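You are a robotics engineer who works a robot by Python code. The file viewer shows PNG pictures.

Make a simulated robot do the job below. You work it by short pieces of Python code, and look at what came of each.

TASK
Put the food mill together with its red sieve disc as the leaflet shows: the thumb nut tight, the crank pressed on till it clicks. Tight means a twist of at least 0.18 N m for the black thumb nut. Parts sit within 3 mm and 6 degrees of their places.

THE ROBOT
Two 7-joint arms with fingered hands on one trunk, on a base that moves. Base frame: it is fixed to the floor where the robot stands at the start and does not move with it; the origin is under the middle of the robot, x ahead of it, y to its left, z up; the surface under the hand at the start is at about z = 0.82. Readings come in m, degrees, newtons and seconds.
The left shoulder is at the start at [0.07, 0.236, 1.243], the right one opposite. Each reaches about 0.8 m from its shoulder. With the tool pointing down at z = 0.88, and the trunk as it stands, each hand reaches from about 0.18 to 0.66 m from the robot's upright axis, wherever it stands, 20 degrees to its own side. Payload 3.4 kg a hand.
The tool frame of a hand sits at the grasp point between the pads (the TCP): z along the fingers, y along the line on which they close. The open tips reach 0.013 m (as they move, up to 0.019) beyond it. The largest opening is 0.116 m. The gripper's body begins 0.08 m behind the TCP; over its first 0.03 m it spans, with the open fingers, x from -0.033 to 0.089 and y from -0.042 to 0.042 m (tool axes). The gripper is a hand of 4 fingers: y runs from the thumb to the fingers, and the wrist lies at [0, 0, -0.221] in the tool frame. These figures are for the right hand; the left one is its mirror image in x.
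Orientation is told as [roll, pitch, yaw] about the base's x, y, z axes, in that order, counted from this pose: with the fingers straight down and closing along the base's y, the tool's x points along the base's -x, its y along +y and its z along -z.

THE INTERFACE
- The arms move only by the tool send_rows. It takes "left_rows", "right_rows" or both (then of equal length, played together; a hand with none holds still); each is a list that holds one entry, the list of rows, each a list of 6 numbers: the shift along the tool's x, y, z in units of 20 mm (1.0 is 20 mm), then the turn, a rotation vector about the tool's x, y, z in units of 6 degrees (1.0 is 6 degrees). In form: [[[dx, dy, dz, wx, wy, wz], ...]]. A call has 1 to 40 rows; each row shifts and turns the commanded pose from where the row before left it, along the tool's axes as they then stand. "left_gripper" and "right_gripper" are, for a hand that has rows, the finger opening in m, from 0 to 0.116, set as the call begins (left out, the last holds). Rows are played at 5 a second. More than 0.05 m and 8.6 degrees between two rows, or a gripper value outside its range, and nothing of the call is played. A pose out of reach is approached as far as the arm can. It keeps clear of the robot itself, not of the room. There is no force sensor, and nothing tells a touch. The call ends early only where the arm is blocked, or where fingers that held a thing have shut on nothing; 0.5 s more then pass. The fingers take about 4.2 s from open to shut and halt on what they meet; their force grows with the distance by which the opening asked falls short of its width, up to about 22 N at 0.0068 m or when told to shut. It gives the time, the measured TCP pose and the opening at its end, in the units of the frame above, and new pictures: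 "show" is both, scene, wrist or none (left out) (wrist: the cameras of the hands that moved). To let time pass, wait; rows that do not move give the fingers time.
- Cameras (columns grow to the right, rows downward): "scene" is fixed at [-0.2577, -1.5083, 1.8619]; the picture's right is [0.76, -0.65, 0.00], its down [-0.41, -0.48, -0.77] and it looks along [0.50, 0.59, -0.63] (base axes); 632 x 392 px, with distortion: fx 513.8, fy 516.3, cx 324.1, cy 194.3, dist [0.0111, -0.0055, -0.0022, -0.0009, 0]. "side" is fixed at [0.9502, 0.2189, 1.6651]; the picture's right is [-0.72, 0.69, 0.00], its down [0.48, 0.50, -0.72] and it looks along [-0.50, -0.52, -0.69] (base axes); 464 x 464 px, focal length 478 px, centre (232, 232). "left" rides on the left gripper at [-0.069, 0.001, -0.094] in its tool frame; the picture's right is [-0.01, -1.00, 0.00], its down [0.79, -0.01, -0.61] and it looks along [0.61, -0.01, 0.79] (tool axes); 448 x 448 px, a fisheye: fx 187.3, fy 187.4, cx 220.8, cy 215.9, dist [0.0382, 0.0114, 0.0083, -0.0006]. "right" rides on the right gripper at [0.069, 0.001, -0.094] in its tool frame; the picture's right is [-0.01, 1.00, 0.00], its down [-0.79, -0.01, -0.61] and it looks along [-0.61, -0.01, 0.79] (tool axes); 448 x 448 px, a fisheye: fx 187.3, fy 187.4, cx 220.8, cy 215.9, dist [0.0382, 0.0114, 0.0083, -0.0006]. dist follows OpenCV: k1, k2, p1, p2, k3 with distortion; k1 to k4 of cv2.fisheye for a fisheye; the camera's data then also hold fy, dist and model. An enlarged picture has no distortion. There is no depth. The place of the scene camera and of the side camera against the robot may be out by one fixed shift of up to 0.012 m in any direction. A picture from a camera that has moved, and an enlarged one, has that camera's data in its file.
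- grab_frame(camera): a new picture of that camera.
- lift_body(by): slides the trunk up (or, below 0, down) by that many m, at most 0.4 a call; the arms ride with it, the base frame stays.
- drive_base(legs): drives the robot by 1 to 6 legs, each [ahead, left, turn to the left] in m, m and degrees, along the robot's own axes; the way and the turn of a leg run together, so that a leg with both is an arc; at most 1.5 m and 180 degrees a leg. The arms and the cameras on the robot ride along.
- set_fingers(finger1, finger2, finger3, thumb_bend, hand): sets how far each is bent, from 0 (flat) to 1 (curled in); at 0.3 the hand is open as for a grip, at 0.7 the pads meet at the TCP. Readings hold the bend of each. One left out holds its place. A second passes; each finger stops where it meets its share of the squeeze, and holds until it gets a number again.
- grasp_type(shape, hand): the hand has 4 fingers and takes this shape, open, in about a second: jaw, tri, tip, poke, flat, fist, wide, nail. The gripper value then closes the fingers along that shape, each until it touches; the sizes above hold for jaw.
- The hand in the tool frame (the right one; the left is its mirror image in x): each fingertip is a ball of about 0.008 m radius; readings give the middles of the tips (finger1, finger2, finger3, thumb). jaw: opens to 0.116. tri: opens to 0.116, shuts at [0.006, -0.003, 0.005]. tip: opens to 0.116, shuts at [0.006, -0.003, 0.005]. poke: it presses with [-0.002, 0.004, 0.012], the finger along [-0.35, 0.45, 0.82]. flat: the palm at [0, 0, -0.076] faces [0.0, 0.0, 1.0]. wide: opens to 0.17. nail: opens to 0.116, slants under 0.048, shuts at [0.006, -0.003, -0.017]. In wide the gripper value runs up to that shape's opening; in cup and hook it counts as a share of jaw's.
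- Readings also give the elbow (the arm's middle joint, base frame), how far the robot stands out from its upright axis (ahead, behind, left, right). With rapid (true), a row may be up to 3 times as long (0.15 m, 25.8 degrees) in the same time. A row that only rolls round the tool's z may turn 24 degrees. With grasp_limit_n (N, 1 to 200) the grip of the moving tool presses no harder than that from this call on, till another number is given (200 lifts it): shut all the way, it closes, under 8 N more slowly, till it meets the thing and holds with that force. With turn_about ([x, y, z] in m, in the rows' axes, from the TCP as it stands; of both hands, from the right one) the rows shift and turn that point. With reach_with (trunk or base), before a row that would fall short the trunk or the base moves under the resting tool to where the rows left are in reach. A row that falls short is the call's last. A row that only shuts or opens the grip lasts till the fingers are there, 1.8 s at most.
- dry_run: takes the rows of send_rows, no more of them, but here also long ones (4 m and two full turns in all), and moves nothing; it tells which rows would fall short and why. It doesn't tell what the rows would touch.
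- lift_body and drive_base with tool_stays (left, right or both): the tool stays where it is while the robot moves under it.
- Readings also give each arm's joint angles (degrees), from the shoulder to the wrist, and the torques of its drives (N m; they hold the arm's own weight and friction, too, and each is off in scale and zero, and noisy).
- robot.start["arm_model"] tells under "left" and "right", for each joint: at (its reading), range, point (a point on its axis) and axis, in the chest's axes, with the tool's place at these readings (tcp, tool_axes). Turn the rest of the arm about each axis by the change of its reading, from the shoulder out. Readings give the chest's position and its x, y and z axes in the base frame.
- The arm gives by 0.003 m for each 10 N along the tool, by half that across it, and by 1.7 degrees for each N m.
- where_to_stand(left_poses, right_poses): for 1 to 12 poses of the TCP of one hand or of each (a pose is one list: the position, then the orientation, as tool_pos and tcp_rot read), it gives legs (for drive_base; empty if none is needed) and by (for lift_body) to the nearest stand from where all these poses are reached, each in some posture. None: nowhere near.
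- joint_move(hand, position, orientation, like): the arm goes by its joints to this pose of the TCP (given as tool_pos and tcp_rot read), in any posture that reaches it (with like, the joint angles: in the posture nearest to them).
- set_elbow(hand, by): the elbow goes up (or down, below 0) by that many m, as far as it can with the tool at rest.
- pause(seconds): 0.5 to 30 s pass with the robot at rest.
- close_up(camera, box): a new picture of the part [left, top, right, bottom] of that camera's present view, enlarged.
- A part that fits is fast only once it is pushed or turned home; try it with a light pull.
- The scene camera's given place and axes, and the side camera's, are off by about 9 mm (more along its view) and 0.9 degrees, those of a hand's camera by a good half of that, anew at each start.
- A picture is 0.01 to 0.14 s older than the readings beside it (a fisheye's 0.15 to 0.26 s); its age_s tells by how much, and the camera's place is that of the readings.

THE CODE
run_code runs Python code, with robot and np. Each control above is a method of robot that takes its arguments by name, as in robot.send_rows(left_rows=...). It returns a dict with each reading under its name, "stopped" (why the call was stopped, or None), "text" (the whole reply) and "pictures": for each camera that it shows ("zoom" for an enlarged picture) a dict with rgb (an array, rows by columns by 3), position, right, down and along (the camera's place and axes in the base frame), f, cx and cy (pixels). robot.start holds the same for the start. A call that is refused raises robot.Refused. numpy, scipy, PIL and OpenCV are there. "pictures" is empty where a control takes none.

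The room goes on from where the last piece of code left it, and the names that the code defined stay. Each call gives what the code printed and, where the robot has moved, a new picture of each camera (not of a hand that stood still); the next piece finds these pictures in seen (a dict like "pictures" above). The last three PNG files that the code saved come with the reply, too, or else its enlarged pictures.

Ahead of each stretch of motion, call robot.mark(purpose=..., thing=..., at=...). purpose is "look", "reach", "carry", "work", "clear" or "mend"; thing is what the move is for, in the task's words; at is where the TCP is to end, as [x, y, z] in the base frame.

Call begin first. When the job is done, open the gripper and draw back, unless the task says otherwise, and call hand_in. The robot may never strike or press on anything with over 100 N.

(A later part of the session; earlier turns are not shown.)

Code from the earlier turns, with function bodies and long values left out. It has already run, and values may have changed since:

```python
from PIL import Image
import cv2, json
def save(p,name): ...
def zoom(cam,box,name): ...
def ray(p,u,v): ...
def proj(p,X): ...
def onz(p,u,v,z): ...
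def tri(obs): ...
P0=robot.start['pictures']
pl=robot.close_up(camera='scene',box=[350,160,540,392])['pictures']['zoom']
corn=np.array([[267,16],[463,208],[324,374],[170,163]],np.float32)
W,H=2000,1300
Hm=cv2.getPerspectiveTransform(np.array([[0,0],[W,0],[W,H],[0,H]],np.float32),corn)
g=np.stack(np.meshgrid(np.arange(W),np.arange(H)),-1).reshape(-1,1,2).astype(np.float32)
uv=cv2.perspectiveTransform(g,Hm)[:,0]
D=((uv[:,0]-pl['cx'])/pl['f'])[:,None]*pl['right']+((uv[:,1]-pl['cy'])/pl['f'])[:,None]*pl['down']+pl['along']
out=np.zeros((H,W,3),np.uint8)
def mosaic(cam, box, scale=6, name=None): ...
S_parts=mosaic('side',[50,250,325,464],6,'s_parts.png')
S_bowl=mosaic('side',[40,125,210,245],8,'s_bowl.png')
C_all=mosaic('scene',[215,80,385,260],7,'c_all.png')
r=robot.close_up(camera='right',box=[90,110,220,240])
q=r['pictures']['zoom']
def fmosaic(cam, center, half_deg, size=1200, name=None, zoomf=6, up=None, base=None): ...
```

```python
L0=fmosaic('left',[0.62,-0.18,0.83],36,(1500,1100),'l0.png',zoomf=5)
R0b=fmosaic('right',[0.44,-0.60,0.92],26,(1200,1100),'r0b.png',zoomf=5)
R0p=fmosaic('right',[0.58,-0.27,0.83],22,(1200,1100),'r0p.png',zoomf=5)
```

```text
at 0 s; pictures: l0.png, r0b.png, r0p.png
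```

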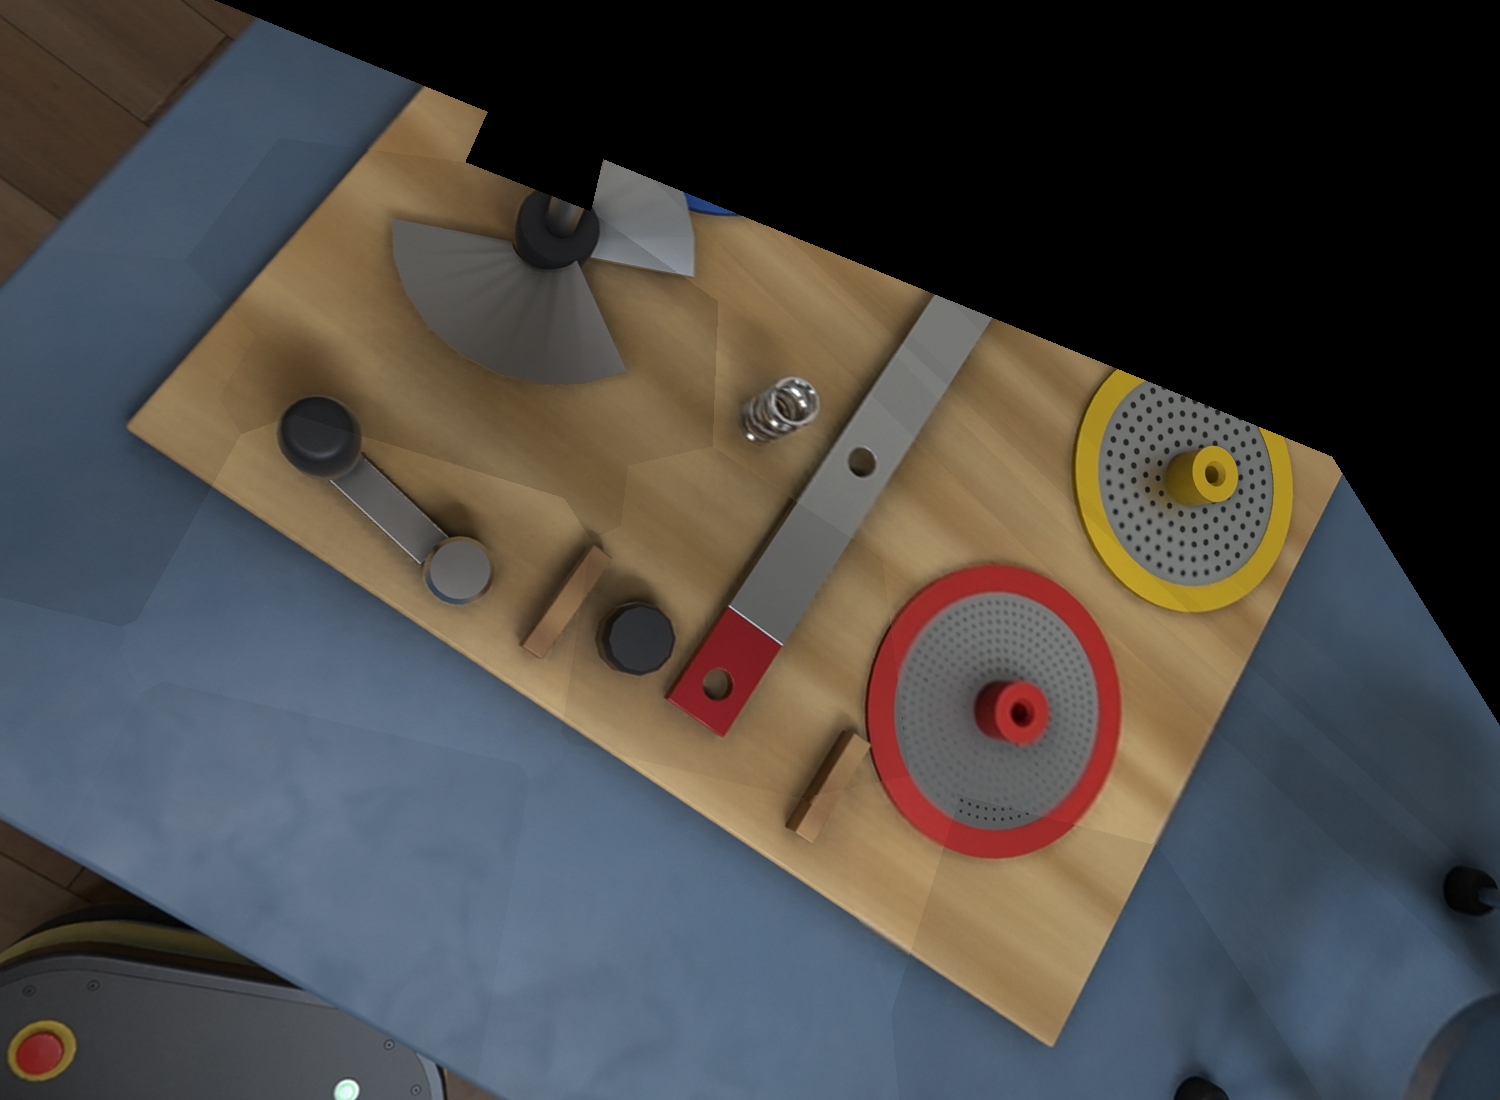

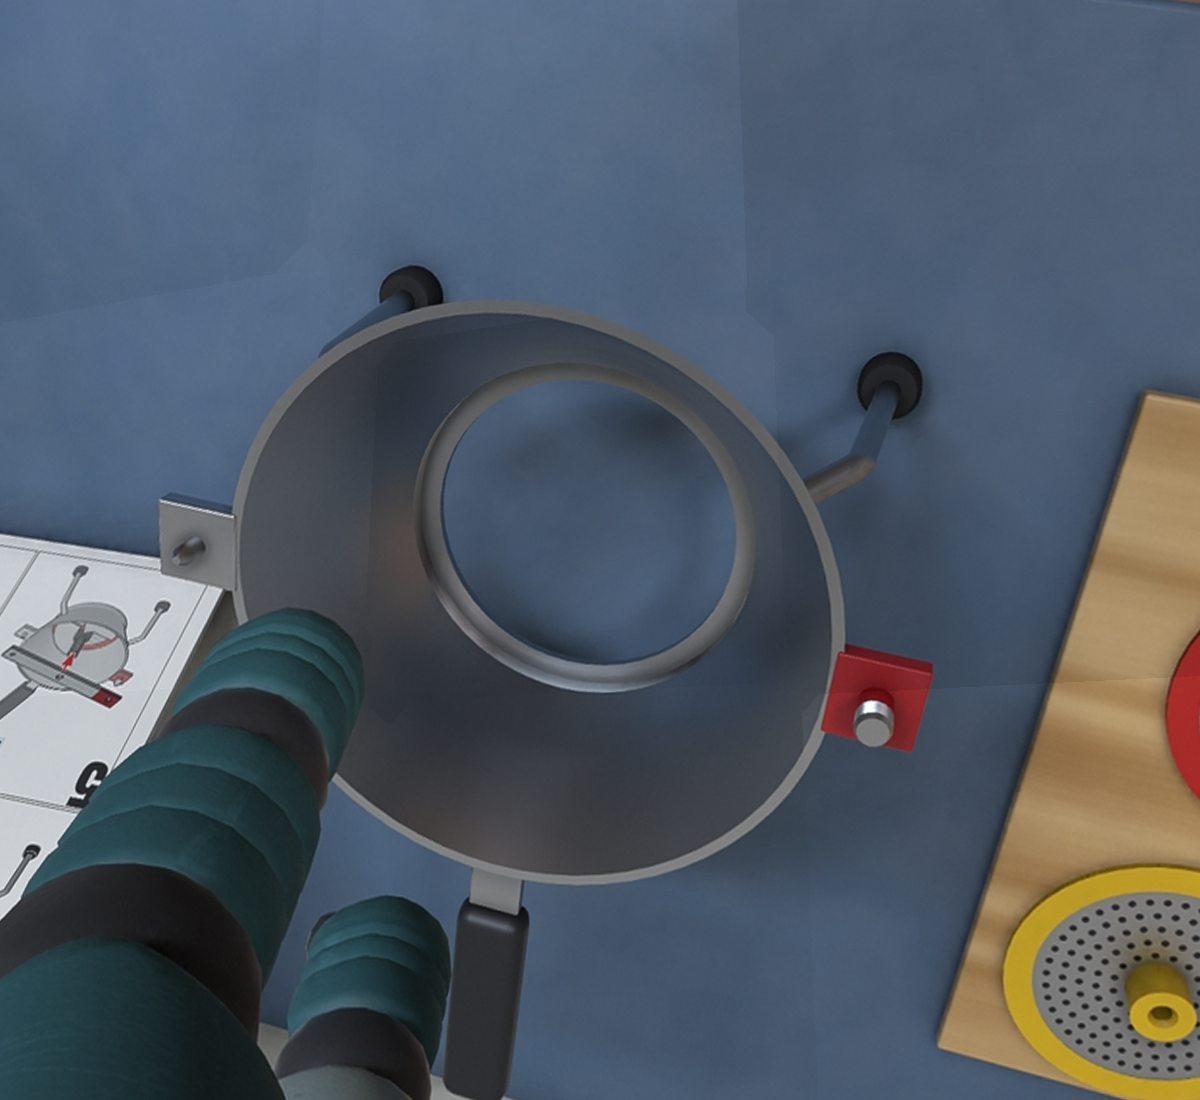

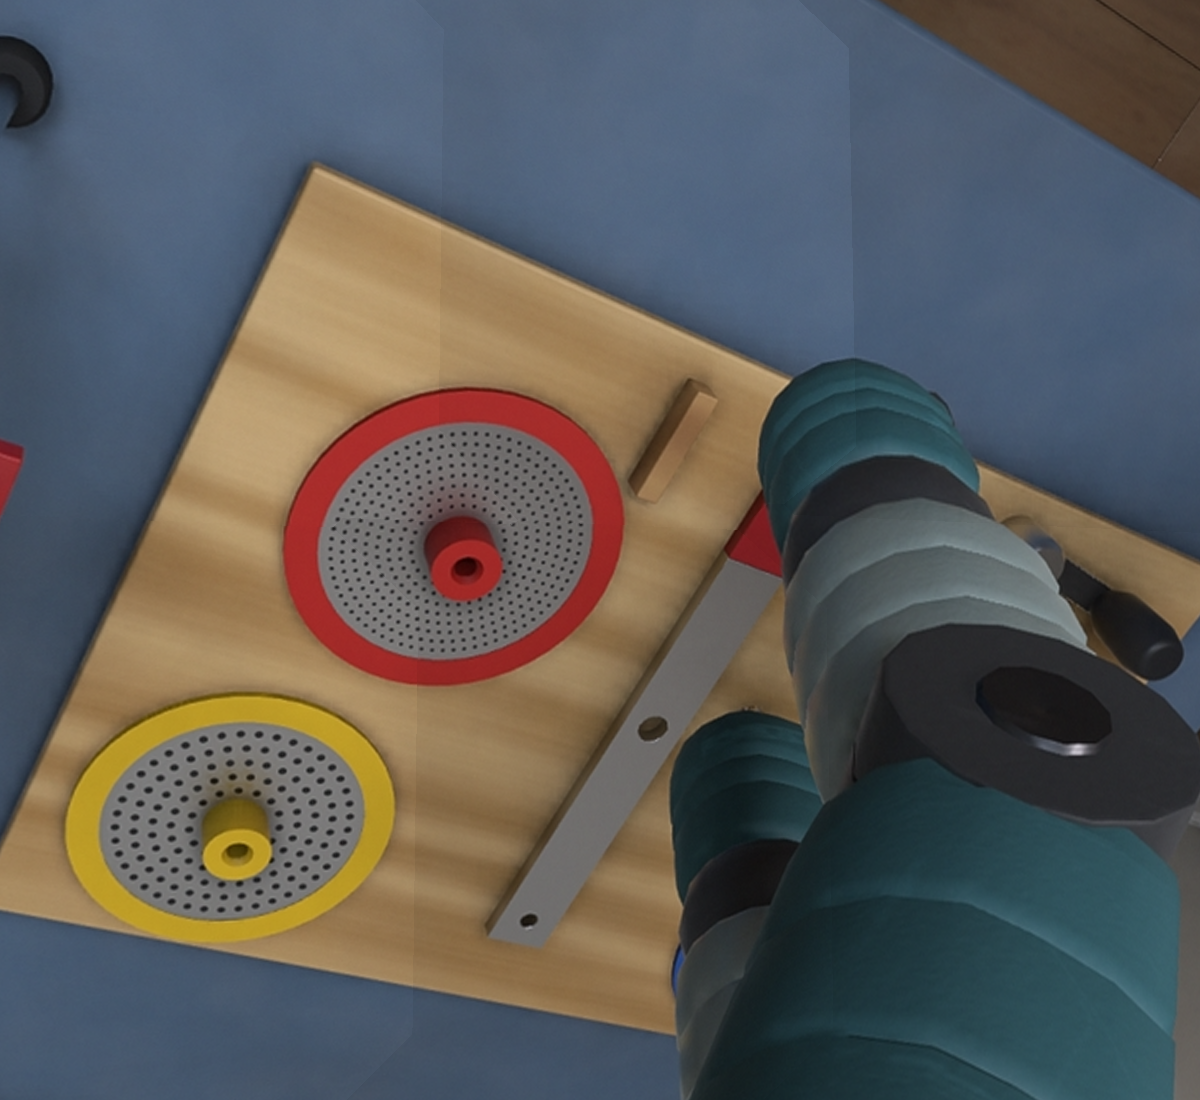

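```python
from scipy.spatial.transform import Rotation as Rot
from scipy.optimize import least_squares
R0=np.diag([-1.,1,-1])
def rpy2R(rpy): return Rot.from_euler('xyz',rpy,degrees=True).as_matrix()@R0
def R2rpy(R): return Rot.from_matrix(R@R0.T).as_euler('xyz',degrees=True)
st=robot.start
def pose(h,s=None):
    s=s or st
    return np.array(s[h+'_tool_pos']),rpy2R(s[h+'_tcp_rot'])
def tips(h,s=None):
    s=s or st
    p,R=pose(h,s); return p+np.array(s[h+'_fingertips'])@R.T
print(tips('left'),tips('right'))
SL0=fmosaic('side',pose('left')[0]+[0,0,0.03],8,(1000,1000),'sl0.png')
SR0=fmosaic('side',pose('right')[0]+[0,0,0.03],6,(800,800),'sr0.png')
CL0=fmosaic('scene',pose('left')[0]+[0,0,0.03],4,(800,800),'cl0.png')
for V,h in((SL0,'left'),(SR0,'right'),(CL0,'left')): print(proj(V,tips(h)).round(0))
```

```text
[[ 0.49078491  0.01255764  1.15854512]
 [ 0.4528827   0.01379042  1.15875192]
 [ 0.4522164  -0.12011068  1.15835082]
 [ 0.49121512 -0.11933948  1.15775449]] [[ 0.33049081 -0.38729068  1.22934889]
 [ 0.36869075 -0.38769068  1.22928152]
 [ 0.36899157 -0.5199917   1.22975009]
 [ 0.32979128 -0.51959135  1.22961921]]
[[677. 834.]
 [785. 741.]
 [291. 429.]
 [177. 513.]]
[[634. 580.]
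 [525. 629.]
 [185. 468.]
 [295. 427.]]
[[365. 425.]
 [260. 460.]
 [471. 585.]
 [580. 545.]]
at 0 s; pictures: sl0.png, sr0.png, cl0.png
```

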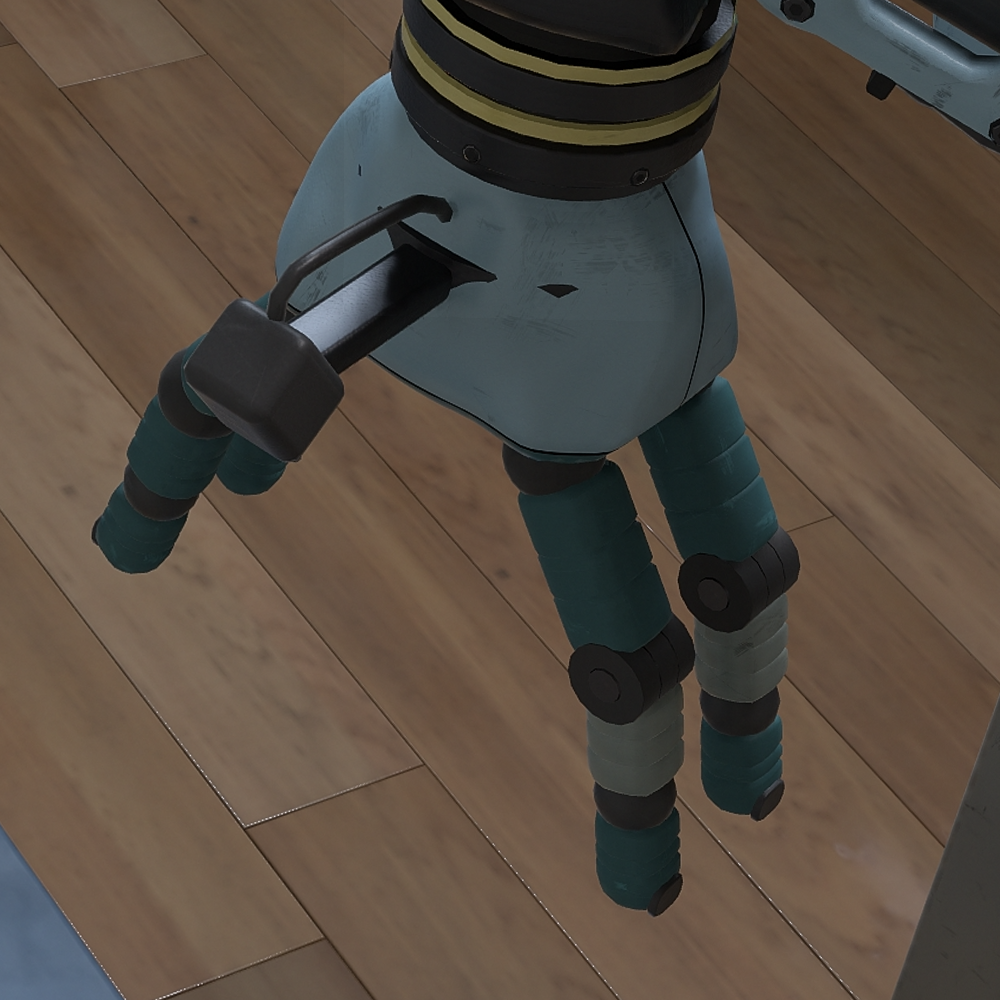

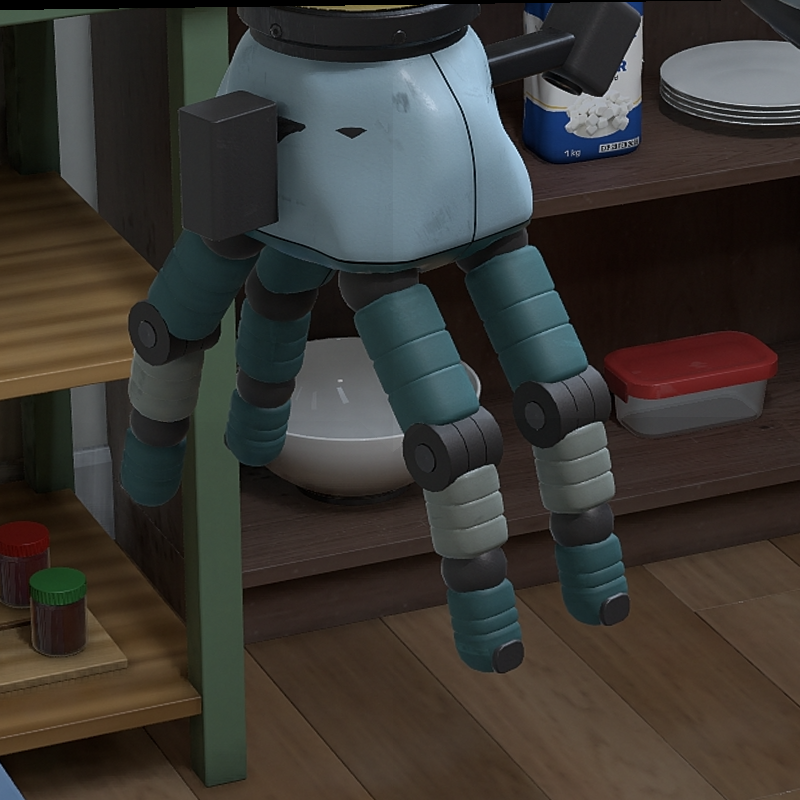

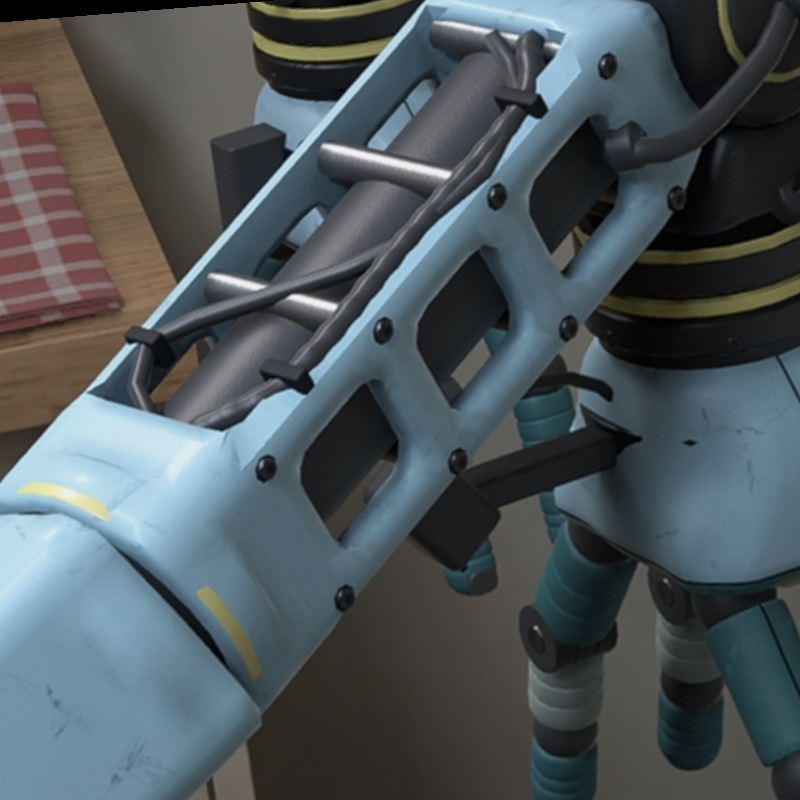

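```python
CR0=fmosaic('scene',pose('right')[0]+[0,0,0.02],4,(700,600),'cr0.png')
print(proj(CR0,tips('right')).round(0))
RR0=fmosaic('right',pose('right')[0],45,(1400,600),'rr0.png',zoomf=3)
LL0=fmosaic('left',pose('left')[0],45,(1400,600),'ll0.png',zoomf=3)
def sphere_outline(V,c,r,n=60):
    d=c-V['position'];L=np.linalg.norm(d);d=d/L
    a=np.cross(d,[0.3,0.2,1]);a/=np.linalg.norm(a);b=np.cross(d,a)
    t=np.linspace(0,2*np.pi,n);rr=r*np.sqrt(1-r*r/L/L)
    return proj(V,c-d*r*r/L+rr*(np.cos(t)[:,None]*a+np.sin(t)[:,None]*b))
def draw(V,curves,name,col=(0,255,0),pts=()):
    im=V['rgb'].copy()
    for c in curves:
        cv2.polylines(im,[np.round(np.clip(c,-1e5,1e5)*16).astype(np.int32)],False,col,1,cv2.LINE_AA,4)
    for q in pts:
        cv2.drawMarker(im,(int(round(q[0])),int(round(q[1]))),(255,255,0),cv2.MARKER_CROSS,12,1)
    Image.fromarray(im).save(name); return im
for V,h,n in((RR0,'right','rr0.png'),(LL0,'left','ll0.png')):
    draw(V,[sphere_outline(V,t,0.008) for t in tips(h)],n,pts=proj(V,tips(h))); print(proj(V,tips(h)).round(0))
```

```text
[[176. 324.]
 [291. 282.]
 [556. 441.]
 [433. 491.]]
[[1118.  180.]
 [1047.  364.]
 [ 349.  372.]
 [ 279.  183.]]
[[ 278.  182.]
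 [ 343.  364.]
 [1052.  370.]
 [1122.  183.]]
at 0 s; pictures: cr0.png, rr0.png, ll0.png
```

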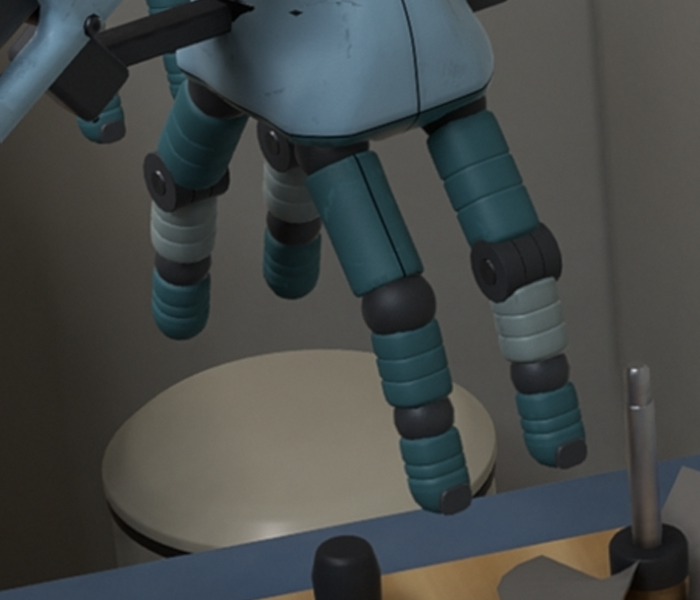

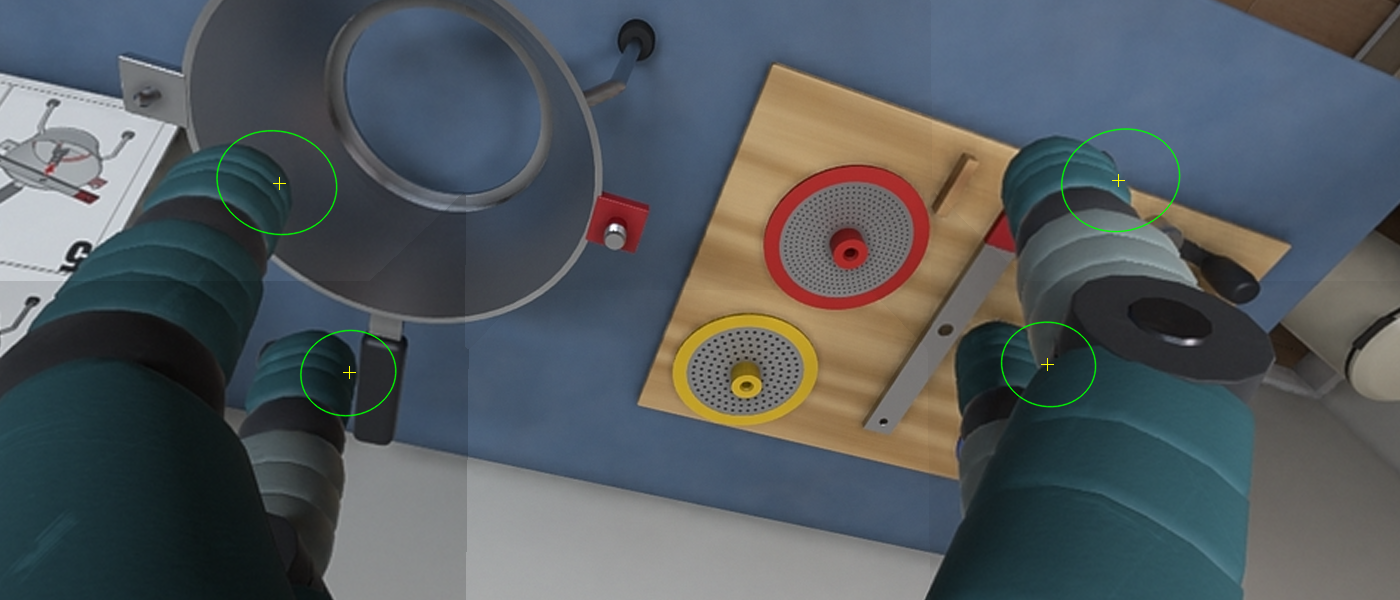

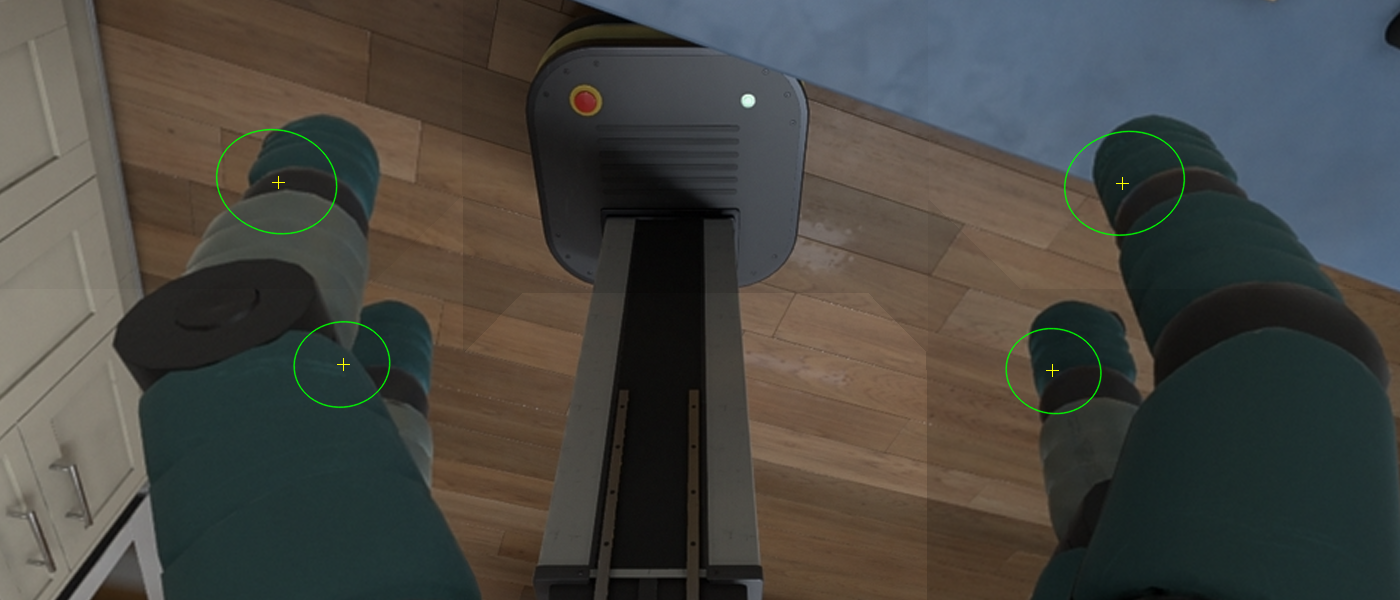

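```python
for V,c in((S_parts,'side'),(S_bowl,'side'),(C_all,'scene')):
    V['cam']=c; V['base']={k:v for k,v in P0[c].items() if k!='rgb'}
def Rb(V):
    b=V['base']; M=np.stack([b['right'],b['down'],b['along']],1); U,_,Vt=np.linalg.svd(M); return U@Vt
PAR={'cam_'+c:np.zeros(6) for c in('scene','side','left','right')}
PRI={'cam_scene':(np.zeros(6),np.array([.009,.009,.013,.01,.01,.01])),'cam_side':(np.zeros(6),np.array([.009,.009,.013,.01,.01,.01])),
     'cam_left':(np.zeros(6),np.array([.004,.004,.004,.007,.007,.007])),'cam_right':(np.zeros(6),np.array([.004,.004,.004,.007,.007,.007]))}
def cor(V,P=None):
    P=P or PAR
    e=P['cam_'+V['cam']]
    if V.get('shot') in P: e=e+P[V['shot']]
    if '_R' not in V: V['_R']=Rb(V)
    R=V['_R']; M=R@cv2.Rodrigues(e[3:].astype(float))[0]@R.T
    W=dict(V); W['position']=V['position']+R@e[:3]
    for k in('right','down','along'): W[k]=M@V[k]
    return W
OBS=[]  # (V, fn(P,W)->residuals, label)
def addpt(name,obs,sig=1.5):
    if name not in PAR: PAR[name]=tri([(cor(V),u,v) for V,u,v in obs])[0]
    for V,u,v in obs:
        OBS.append((V,(lambda P,W,name=name,u=u,v=v,sig=sig:(proj(W,P[name])[0]-[u,v])/sig),name))
def addknown(X,V,u,v,sigm=0.0008,label='known'):
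    sig=sigm*V['f']/np.linalg.norm(X-V['position'])
    OBS.append((V,(lambda P,W:(proj(W,X)[0]-[u,v])/sig),label))
def rays(W,uv):
    uv=np.atleast_2d(np.array(uv,float))
    D=((uv[:,0]-W['cx'])/W['f'])[:,None]*W['right']+((uv[:,1]-W['cy'])/W['f'])[:,None]*W['down']+W['along']
    return D/np.linalg.norm(D,axis=1)[:,None]
def addtan(X,r,V,uv,sigm=0.0008,label='tan'):
    OBS.append((V,(lambda P,W:(np.linalg.norm(np.cross(rays(W,uv),X-W['position']),axis=1)-r)/sigm),label))
CON=[]
def solve(verbose=True,free=None):
    keys=free or list(PAR); sz=[len(PAR[k]) for k in keys]; ix=np.cumsum([0]+sz)
    def unp(x):
        P=dict(PAR); P.update({k:x[ix[i]:ix[i+1]] for i,k in enumerate(keys)}); return P
    def f(x,split=False):
        P=unp(x); C={}; r=[]
        for V,fn,l in OBS:
            if id(V) not in C: C[id(V)]=cor(V,P)
            r.append(np.ravel(fn(P,C[id(V)])))
        if split: return r
        for k,(m,s) in PRI.items(): r.append((P[k]-m)/s)
        for fn in CON: r.append(np.ravel(fn(P)))
        return np.concatenate(r)
    s=least_squares(f,np.concatenate([PAR[k] for k in keys]),x_scale=0.001,loss='soft_l1',f_scale=2,max_nfev=30)
    PAR.update(unp(s.x))
    cov=np.linalg.pinv(s.jac.T@s.jac); sd=np.sqrt(np.diag(cov))
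    global SD; SD={k:sd[ix[i]:ix[i+1]] for i,k in enumerate(keys)}
    if verbose:
        for (V,fn,l),r in zip(OBS,f(s.x,True)):
            if np.abs(r).max()>2.5: print('big',l,V['cam'],r.round(1))
        print('cost',s.cost,len(s.fun))
def show(keys=None):
    for k in keys or PAR: print(k,(PAR[k]*1000).round(1),(SD[k]*1000).round(1) if k in SD else '')
np.set_printoptions(suppress=True,precision=4,linewidth=160)
addpt('redhub',[(S_parts,776.5,297.5),(C_all,475,523),(L0,1021.5,712.5),(R0p,466.5,569.5)])
addpt('yelhub',[(S_parts,312.5,387),(C_all,797.5,492),(L0,1215,473.5),(R0p,237.5,854),(R0b,1163,1017)])
addpt('bluehub',[(S_parts,581.5,1231),(C_all,594,194)])
addpt('barmid',[(S_parts,758,653),(C_all,499.5,396),(L0,862,462),(R0p,652.5,729)])
addpt('barsmall',[(S_parts,394.5,791),(C_all,714.5,354.5),(R0p,529,920)])
addpt('barred',[(S_parts,1093.5,524.5),(C_all,275.5,439.5),(L0,717,684)])
addpt('barc1',[(S_parts,1121,476),(C_all,252,456),(L0,724,737)],2)
addpt('barc2',[(S_parts,1157,541),(C_all,237,429),(L0,669,697)],2)
addpt('barc3',[(S_parts,995.5,522),(C_all,340,441),(L0,783,645),(R0p,728,558)],2)
addpt('barc4',[(S_parts,1030,592),(C_all,324,415),(L0,729,605)],2)
addpt('barc5',[(S_parts,336,770),(C_all,754,365),(R0p,489,936)],2)
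addpt('barc6',[(S_parts,361,850),(C_all,733,338),(R0p,543,948)],2)
addpt('nut',[(S_parts,1159,594),(C_all,245,376),(L0,641,639)],2)
addpt('crankhub',[(S_parts,1315.5,753),(C_all,174,306),(L0,459,569)],2)
addpt('crankknob',[(S_parts,1402,912),(C_all,158,199),(L0,316,431),(R0p,1162,659)],4)
addpt('rotortop',[(S_parts,987.5,908),(C_all,377.5,71.5)])
addpt('springtop',[(S_parts,843,699),(C_all,446,293),(L0,796,402)],4)
addpt('stud',[(S_bowl,970.5,514.5),(C_all,518,516.5),(R0b,873,730)])
addpt('pin',[(S_bowl,732,95),(C_all,717,865),(R0b,179,558)],3)
addpt('tab1',[(S_bowl,1043,581),(C_all,474,530),(R0b,932,672)],2.5)
addpt('tab2',[(S_bowl,941,607),(C_all,543,518),(R0b,913,752)],2.5)
addpt('tab3',[(S_bowl,769,96),(C_all,694,922),(R0b,160,501)],2.5)
addpt('tab4',[(S_bowl,681,115),(C_all,767,905),(R0b,161,573)],2.5)
addpt('bd1',[(S_parts,955,38),(C_all,313,744),(L0,1053,1045),(R0p,315,167),(R0b,1146,394)],3)
addpt('bd2',[(S_parts,64,320),(C_all,1000,595),(R0b,939,1047)],3)
addpt('bd3',[(S_parts,1587,1133),(C_all,80,240),(L0,128,427)],3)
for V,h,uv in((SL0,'left',[(637,870),(741,776),(252,459),(137,536)]),(SR0,'right',[(595,594),(487,641),(151,477),(258,438)]),(CR0,'right',[(180,311),(291,271),(554,439),(439,484)])):
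    for X,(u,v) in zip(tips(h),uv): addknown(X,V,u,v)
addknown(tips('left')[2],CL0,469,572,0.001)
T=tips('right')
addtan(T[0],0.008,RR0,[(1003,180),(1020,150),(1055,137),(1090,143)])
addtan(T[1],0.008,RR0,[(957,360),(970,332),(1000,321)])
addtan(T[2],0.008,RR0,[(355,360),(343,338),(312,330),(275,340)])
addtan(T[3],0.008,RR0,[(291,195),(275,160),(235,144),(200,151)])
T=tips('left')
addtan(T[0],0.008,LL0,[(379,160),(360,128),(325,114),(290,122)])
addtan(T[1],0.008,LL0,[(431,335),(417,310),(388,301)])
addtan(T[2],0.008,LL0,[(1029,335),(1043,309),(1072,301),(1105,309)])
addtan(T[3],0.008,LL0,[(1094,160),(1110,129),(1146,115),(1185,122)])
CON.append(lambda P:[(P[a][2]-P['barmid'][2])/0.0002 for a in('barsmall','barred','barc1','barc2','barc3','barc4','barc5','barc6')])
CON.append(lambda P:[(P[a][2]-P['redhub'][2])/0.0002 for a in('yelhub','bluehub')]+[(P[a][2]-P['bd1'][2])/0.0003 for a in('bd2','bd3')]+[(P[a][2]-P['tab1'][2])/0.0003 for a in('tab2','tab3','tab4')])
import time;t0=time.time();solve();show();print(time.time()-t0)
```

```text
big stud scene [ 0.1 -3.2]
cost 39.85629854622914 263
cam_scene [-12.   -3.1  -3.2  -1.2  12.1 -17. ] [2.2 2.1 5.1 1.7 1.6 1.9]
cam_side [ 1.6 -3.7  5.6  1.6 11.1 -9. ] [2.1 1.9 2.  2.3 2.3 1.6]
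cam_left [ -6.3   2.3  -3.7 -13.8   0.6   6.4] [0.6 0.5 0.7 3.1 2.6 1.9]
cam_right [ 6.4 -0.1 -2.7  2.2 11.3  6.6] [0.6 0.4 0.6 1.9 2.2 2. ]
redhub [ 577.1 -315.7  851.2] [0.9 0.9 1.2]
yelhub [ 718.7 -394.5  851.2] [1.1 1.1 1.2]
bluehub [ 820.5 -101.   851.2] [1.4 0.9 1.2]
barmid [ 667.5 -215.5  837.5] [1.1 0.9 1.3]
barsmall [ 781.  -254.8  837.5] [1.2 1.1 1.3]
barred [ 553.9 -176.2  837.5] [1.  0.8 1.3]
barc1 [ 533.6 -184.2  837.5] [1.  0.9 1.3]
barc2 [ 543.1 -156.9  837.5] [1.  0.9 1.3]
barc3 [ 577.5 -200.   837.5] [1.  0.9 1.3]
barc4 [ 587.3 -171.9  837.5] [1.  0.9 1.3]
barc5 [ 790.4 -273.6  837.5] [1.3 1.2 1.3]
barc6 [ 799.8 -245.4  837.5] [1.3 1.1 1.3]
nut [ 563.1 -135.9  851.2] [1.  0.8 1.5]
crankhub [569.5 -60.3 855. ] [1.  0.8 1.5]
crankknob [600.1  -0.1 880.7] [1.2 1.  1.8]
rotortop [707.9 -57.9 946.4] [1.1 0.8 1.3]
springtop [ 671.  -166.   874.7] [1.3 1.3 2. ]
stud [ 476.8 -488.5  995.1] [0.6 0.8 0.9]
pin [ 398.3 -714.9  990.5] [1.  1.4 1.2]
tab1 [ 467.7 -469.3  978.4] [0.8 0.9 0.9]
tab2 [ 496.1 -479.   978.4] [0.8 0.9 0.9]
tab3 [ 380.1 -723.6  978.4] [0.9 1.4 0.9]
tab4 [ 407.2 -733.5  978.4] [0.9 1.4 0.9]
bd1 [ 431.6 -384.6  828. ] [0.9 1.  1.4]
bd2 [ 761.5 -498.3  828. ] [1.4 1.6 1.4]
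bd3 [588.3  67.9 828. ] [1.3 1.1 1.4]
3.2073304653167725
at 0 s; pictures: none, as the robot has not moved
```

```python
def circ(c,n=90,a0=0,a1=360):
    t=np.radians(np.linspace(a0,a1,n)); return np.stack([c[0]+c[3]*np.cos(t),c[1]+c[3]*np.sin(t),np.full(n,c[2])],1)
def circres(W,c,uv):
    uv=np.array(uv,float); D=rays(W,uv); X=W['position']+D*((c[2]-W['position'][2])/D[:,2])[:,None]
    a=np.arctan2(X[:,1]-c[1],X[:,0]-c[0])
    f=lambda a:proj(W,np.stack([c[0]+c[3]*np.cos(a),c[1]+c[3]*np.sin(a),np.full(len(a),c[2])],1))
    q=f(a); t=f(a+1e-3)-q; t/=np.linalg.norm(t,axis=1)[:,None]
    d=uv-q; return d[:,0]*t[:,1]-d[:,1]*t[:,0]
def fitcirc(obs,c0,fix={}):
    Ws=[(cor(V),uv) for V,uv in obs]
    def f(c): return np.concatenate([circres(W,c,uv) for W,uv in Ws]+[[(c[i]-v)*1e5 for i,v in fix.items()]])
    s=least_squares(f,np.array(c0,float),x_scale=0.001,loss='soft_l1'); return s.x,np.sqrt(np.mean(s.fun**2))
rim_o=[(S_bowl,[(482,368),(880,134),(1208,315),(790,560),(600,211),(1100,182),(600,524),(1130,460)]),(C_all,[(343,712),(620,550),(880,712),(610,882),(430,839),(430,592),(800,590)]),(R0b,[(234,545),(500,299),(845,620),(575,885),(330,351),(760,425),(760,813),(400,826)])]
print('rim outer',fitcirc(rim_o,[.437,-.6,.978,.1]))
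rim_i=[(S_bowl,[(497,365),(1194,315),(790,551),(880,141)]),(C_all,[(352,712),(871,712),(610,875),(620,557)]),(R0b,[(500,312),(834,620),(575,876),(243,545)])]
print('rim inner',fitcirc(rim_i,[.437,-.6,.978,.1]))
led_i=[(S_bowl,[(895,433),(692,520),(780,454),(1030,463)]),(C_all,[(620,773),(474,840),(540,789),(750,830)]),(R0b,[(442,505),(575,379),(738,535),(605,664),(500,624),(700,442),(700,625)])]
print('ledge inner',fitcirc(led_i,[.437,-.6,.91,.05]))
led_o=[(S_bowl,[(890,397),(657,515),(750,428),(1050,442)]),(C_all,[(620,746),(452,830),(520,768),(760,800)]),(R0b,[(414,510),(605,692),(500,658),(700,657)])]
print('seat top',fitcirc(led_o,[.437,-.6,.92,.06]))
disc=[(S_parts,[(587,352),(790,184),(970,325),(770,490),(650,232),(900,215)]),(L0,[(868,712),(995,565),(1122,712),(995,859)]),(R0p,[(284,545),(470,390),(624,520),(435,686)]),(C_all,[(337,558),(480,475)])]
print('disc',fitcirc(disc,[.577,-.3157,.83,.06]))
hub=[(S_parts,[(737,300),(778,267),(816,296),(775,329)]),(L0,[(995,712),(1021,682),(1049,712),(1021,744)]),(R0p,[(432,571),(502,568),(465,601),(468,539)])]
print('hub',fitcirc(hub,[.577,-.3157,.851,.012]))
print('hub chamfer',fitcirc([(S_parts,[(758,298),(777,283),(795,297),(776,312)])],[.577,-.3157,.851,.006],{2:.8512}))
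print('nut',fitcirc([(S_parts,[(1113,603),(1204,603),(1159,641)]),(L0,[(602,635),(676,638),(640,602),(640,676)])],[.563,-.136,.848,.012],{2:.848}))
print('crankhub',fitcirc([(S_parts,[(1274,760),(1357,762),(1315,799)]),(L0,[(425,570),(492,570),(458,536),(458,604)])],[.569,-.06,.852,.012],{2:.852}))
def width(V,X,px): W=cor(V); return px*((X-W['position'])@W['along'])/W['f']
def zon(V,X,u,v):
    # height on the vertical through X nearest to the ray; also miss
    W=cor(V); d=rays(W,[(u,v)])[0]; o=W['position']; t=((np.array(X[:2])-o[:2])@d[:2])/(d[:2]@d[:2]); Y=o+t*d; return round(Y[2],4),(Y[:2]-X[:2]).round(4)
rt=PAR['rotortop']
print('shaft',width(S_parts,rt-[0,0,.02],44),'tip',width(S_parts,rt,37),'flat',width(S_parts,rt,26),'hub',width(S_parts,rt-[0,0,.08],110))
print('shoulder',zon(C_all,rt,379,98),'hubtop',zon(C_all,rt,383,201),'hub bot',zon(C_all,rt,384,224),'stand bot',zon(C_all,rt,385,258))
sp=PAR['springtop']
print('spring OD',width(S_parts,sp,68),'ID',width(S_parts,sp,53),zon(C_all,sp,449,364))
print('holes',width(S_parts,PAR['barmid'],45),width(S_parts,PAR['barred'],42),width(S_parts,PAR['barsmall'],29))
print('stud',width(S_bowl,PAR['stud'],43),'pin',width(S_bowl,PAR['pin'],23))
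for u,v,u2,v2 in[(1017,841,626,371),(1173,1211,393,219),(826,967,694,276)]: print(tri([(cor(S_parts),u,v),(cor(L0),u2,v2)]))
print(tri([(cor(S_parts),963,1270),(cor(C_all),409,146)]))
Z1=fmosaic('side',rt-[0,0,0.04],5,(900,900),'z1.png')
Z2=fmosaic('side',[.575,-.07,.85],5.5,(900,900),'z2.png')
Z3=fmosaic('scene',[.64,-.09,.87],4,(1100,900),'z3.png')
```

```text
rim outer (array([ 0.438 , -0.6012,  0.9777,  0.1078]), np.float64(2.7788782683739788))
rim inner (array([ 0.4379, -0.601 ,  0.9777,  0.1039]), np.float64(1.016916441332897))
ledge inner (array([ 0.4379, -0.6014,  0.8939,  0.061 ]), np.float64(2.0012173977061445))
seat top (array([ 0.4384, -0.6017,  0.9022,  0.0689]), np.float64(1.2368783671092818))
disc (array([ 0.5774, -0.3157,  0.8326,  0.0686]), np.float64(0.6723438443284517))
hub (array([ 0.5772, -0.3157,  0.8511,  0.014 ]), np.float64(0.34471099176091674))
hub chamfer (array([ 0.5772, -0.3157,  0.8512,  0.0065]), np.float64(0.06260094417811007))
nut (array([ 0.5632, -0.1359,  0.848 ,  0.0151]), np.float64(0.6849671033031625))
crankhub (array([ 0.5697, -0.06  ,  0.852 ,  0.0129]), np.float64(0.9667810397120205))
shaft 0.011818594456997771 tip 0.009759903626716207 flat 0.006858310656611388 hub 0.031138155466833174
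shoulder (np.float64(0.9306), array([ 0.0002, -0.0001])) hubtop (np.float64(0.8677), array([-0.0004,  0.0003])) hub bot (np.float64(0.8533), array([-0.0005,  0.0003])) stand bot (np.float64(0.8318), array([-0.0009,  0.0006]))
spring OD 0.0208764110379603 ID 0.016271320367821997 (np.float64(0.8311), array([-0.,  0.]))
holes 0.014646782478850442 0.014214956123932117 0.009063403706819738
stud 0.011937106940851528 pin 0.007343925717191963
(array([ 0.6613, -0.0978,  0.8673]), [0.00018178212992489668, 0.000181782129925041])
(array([0.6957, 0.0036, 0.8409]), [0.0004873663376276365, 0.0004873663376276812])
(array([ 0.7202, -0.118 ,  0.8394]), [0.00018830397690390032, 0.00018830397690376696])
(array([ 0.755 , -0.0166,  0.8674]), [0.00023595145074111786, 0.00023595145074093324])
at 0 s; pictures: z1.png, z2.png, z3.png
```

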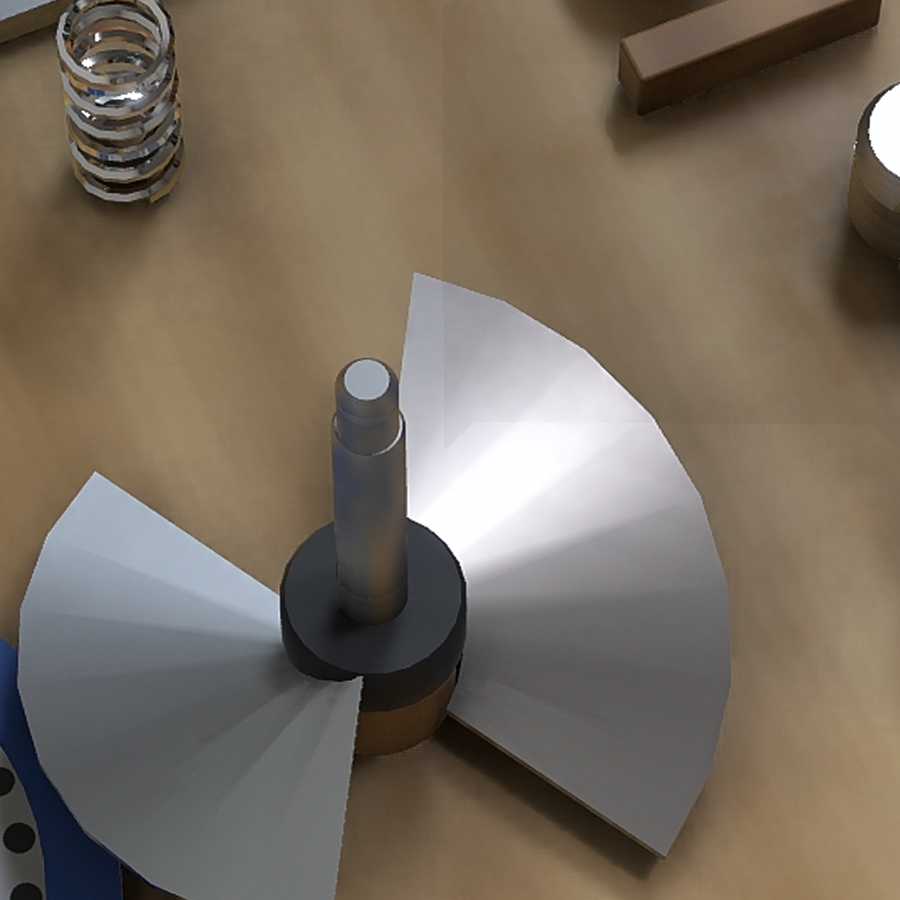

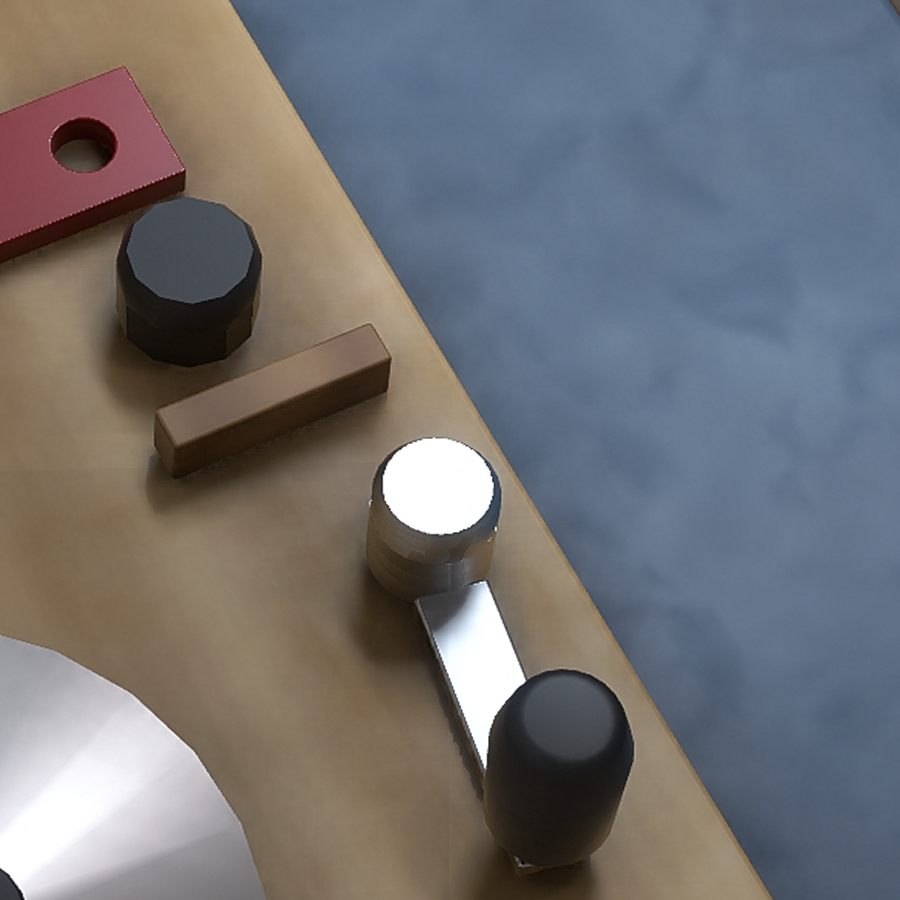

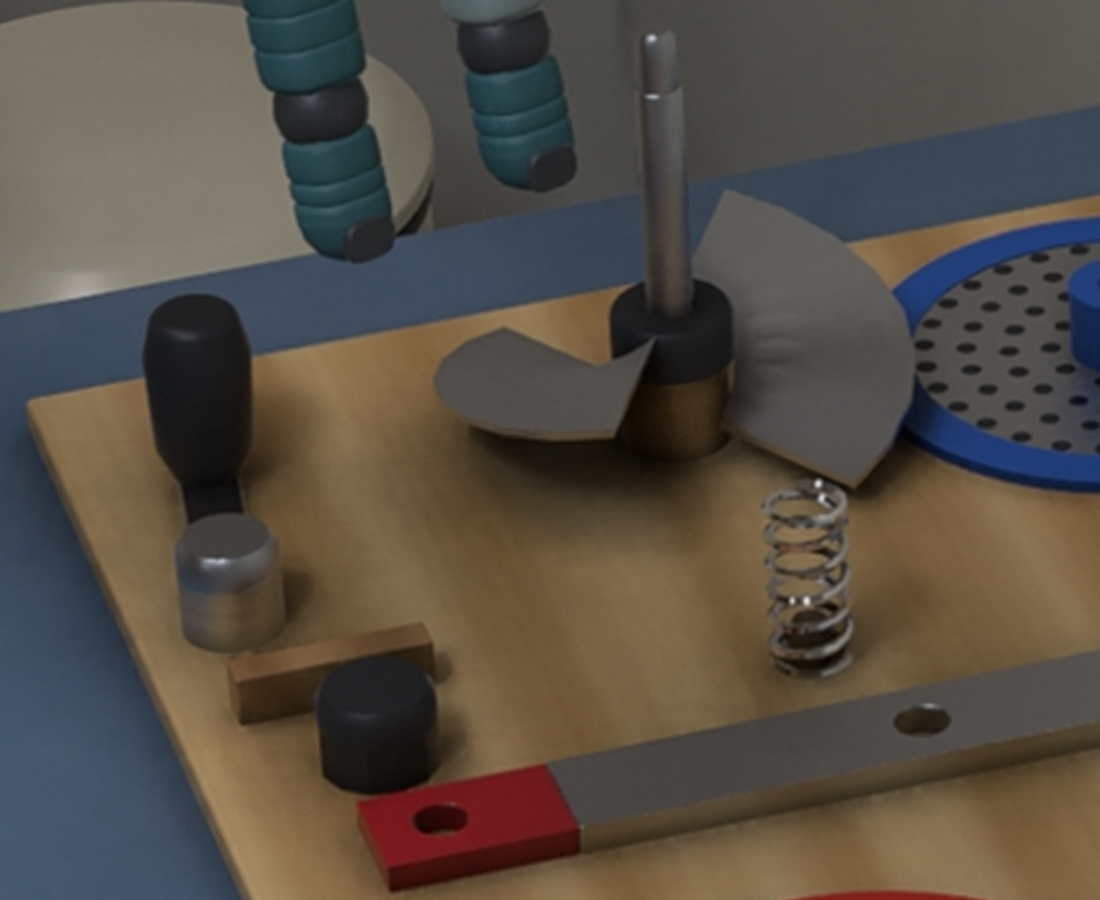

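```python
CT=mosaic('scene',[40,180,300,392],4,'ct.png'); CT['cam']='scene'; CT['base']=C_all['base']
a=np.radians(-19.1); U=np.array([np.cos(a),np.sin(a),0]); Vv=np.array([-np.sin(a),np.cos(a),0])
for uv in[(1291,0),(1649,502)]:
    X=onz(cor(S_parts),*uv,0.82); print('edge',X,X@U,X@Vv)
sc=dict(P0['scene']); sc['cam']='scene'; sc['base']=C_all['base']
for uv in[(189,113),(334,90),(558,360)]:
    X=onz(cor(sc),*uv,0.82); print('corner',X,X@U,X@Vv)
poses=[[0.577,-0.316,0.85,0,0,-20],[0.438,-0.601,0.91,0,0,-60],[0.708,-0.058,0.93,0,0,-20],[0.708,-0.058,1.05,0,0,-20],[0.438,-0.601,1.1,0,0,-50],[0.671,-0.166,0.87,0,0,-20],[0.6675,-0.2155,0.843,0,0,-19],[0.438,-0.601,0.99,0,0,-109],[0.57,-0.06,0.85,0,0,-100],[0.477,-0.488,1.0,0,0,-100]]
print(robot.where_to_stand(right_poses=poses)['text'])
```

```text
edge [ 0.3123 -0.3118  0.82  ] 0.3971516264067829 -0.19242385959858826
edge [ 0.3978 -0.0587  0.82  ] 0.3950989506214103 0.07469864186025146
corner [0.4839 0.1745 0.82  ] 0.40010272069557734 0.3232528949432865
corner [ 1.0577 -0.0335  0.82  ] 1.010462716050625 0.3144200933919966
corner [ 0.6074 -1.3459  0.82  ] 1.0143642780401136 -1.0730030189038846
legs: [[0.075, 0.0, 0.0], [0.0, 0.0, 30.0]]
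by: 0.0
at 0 s; pictures: scene, side, ct.png
```

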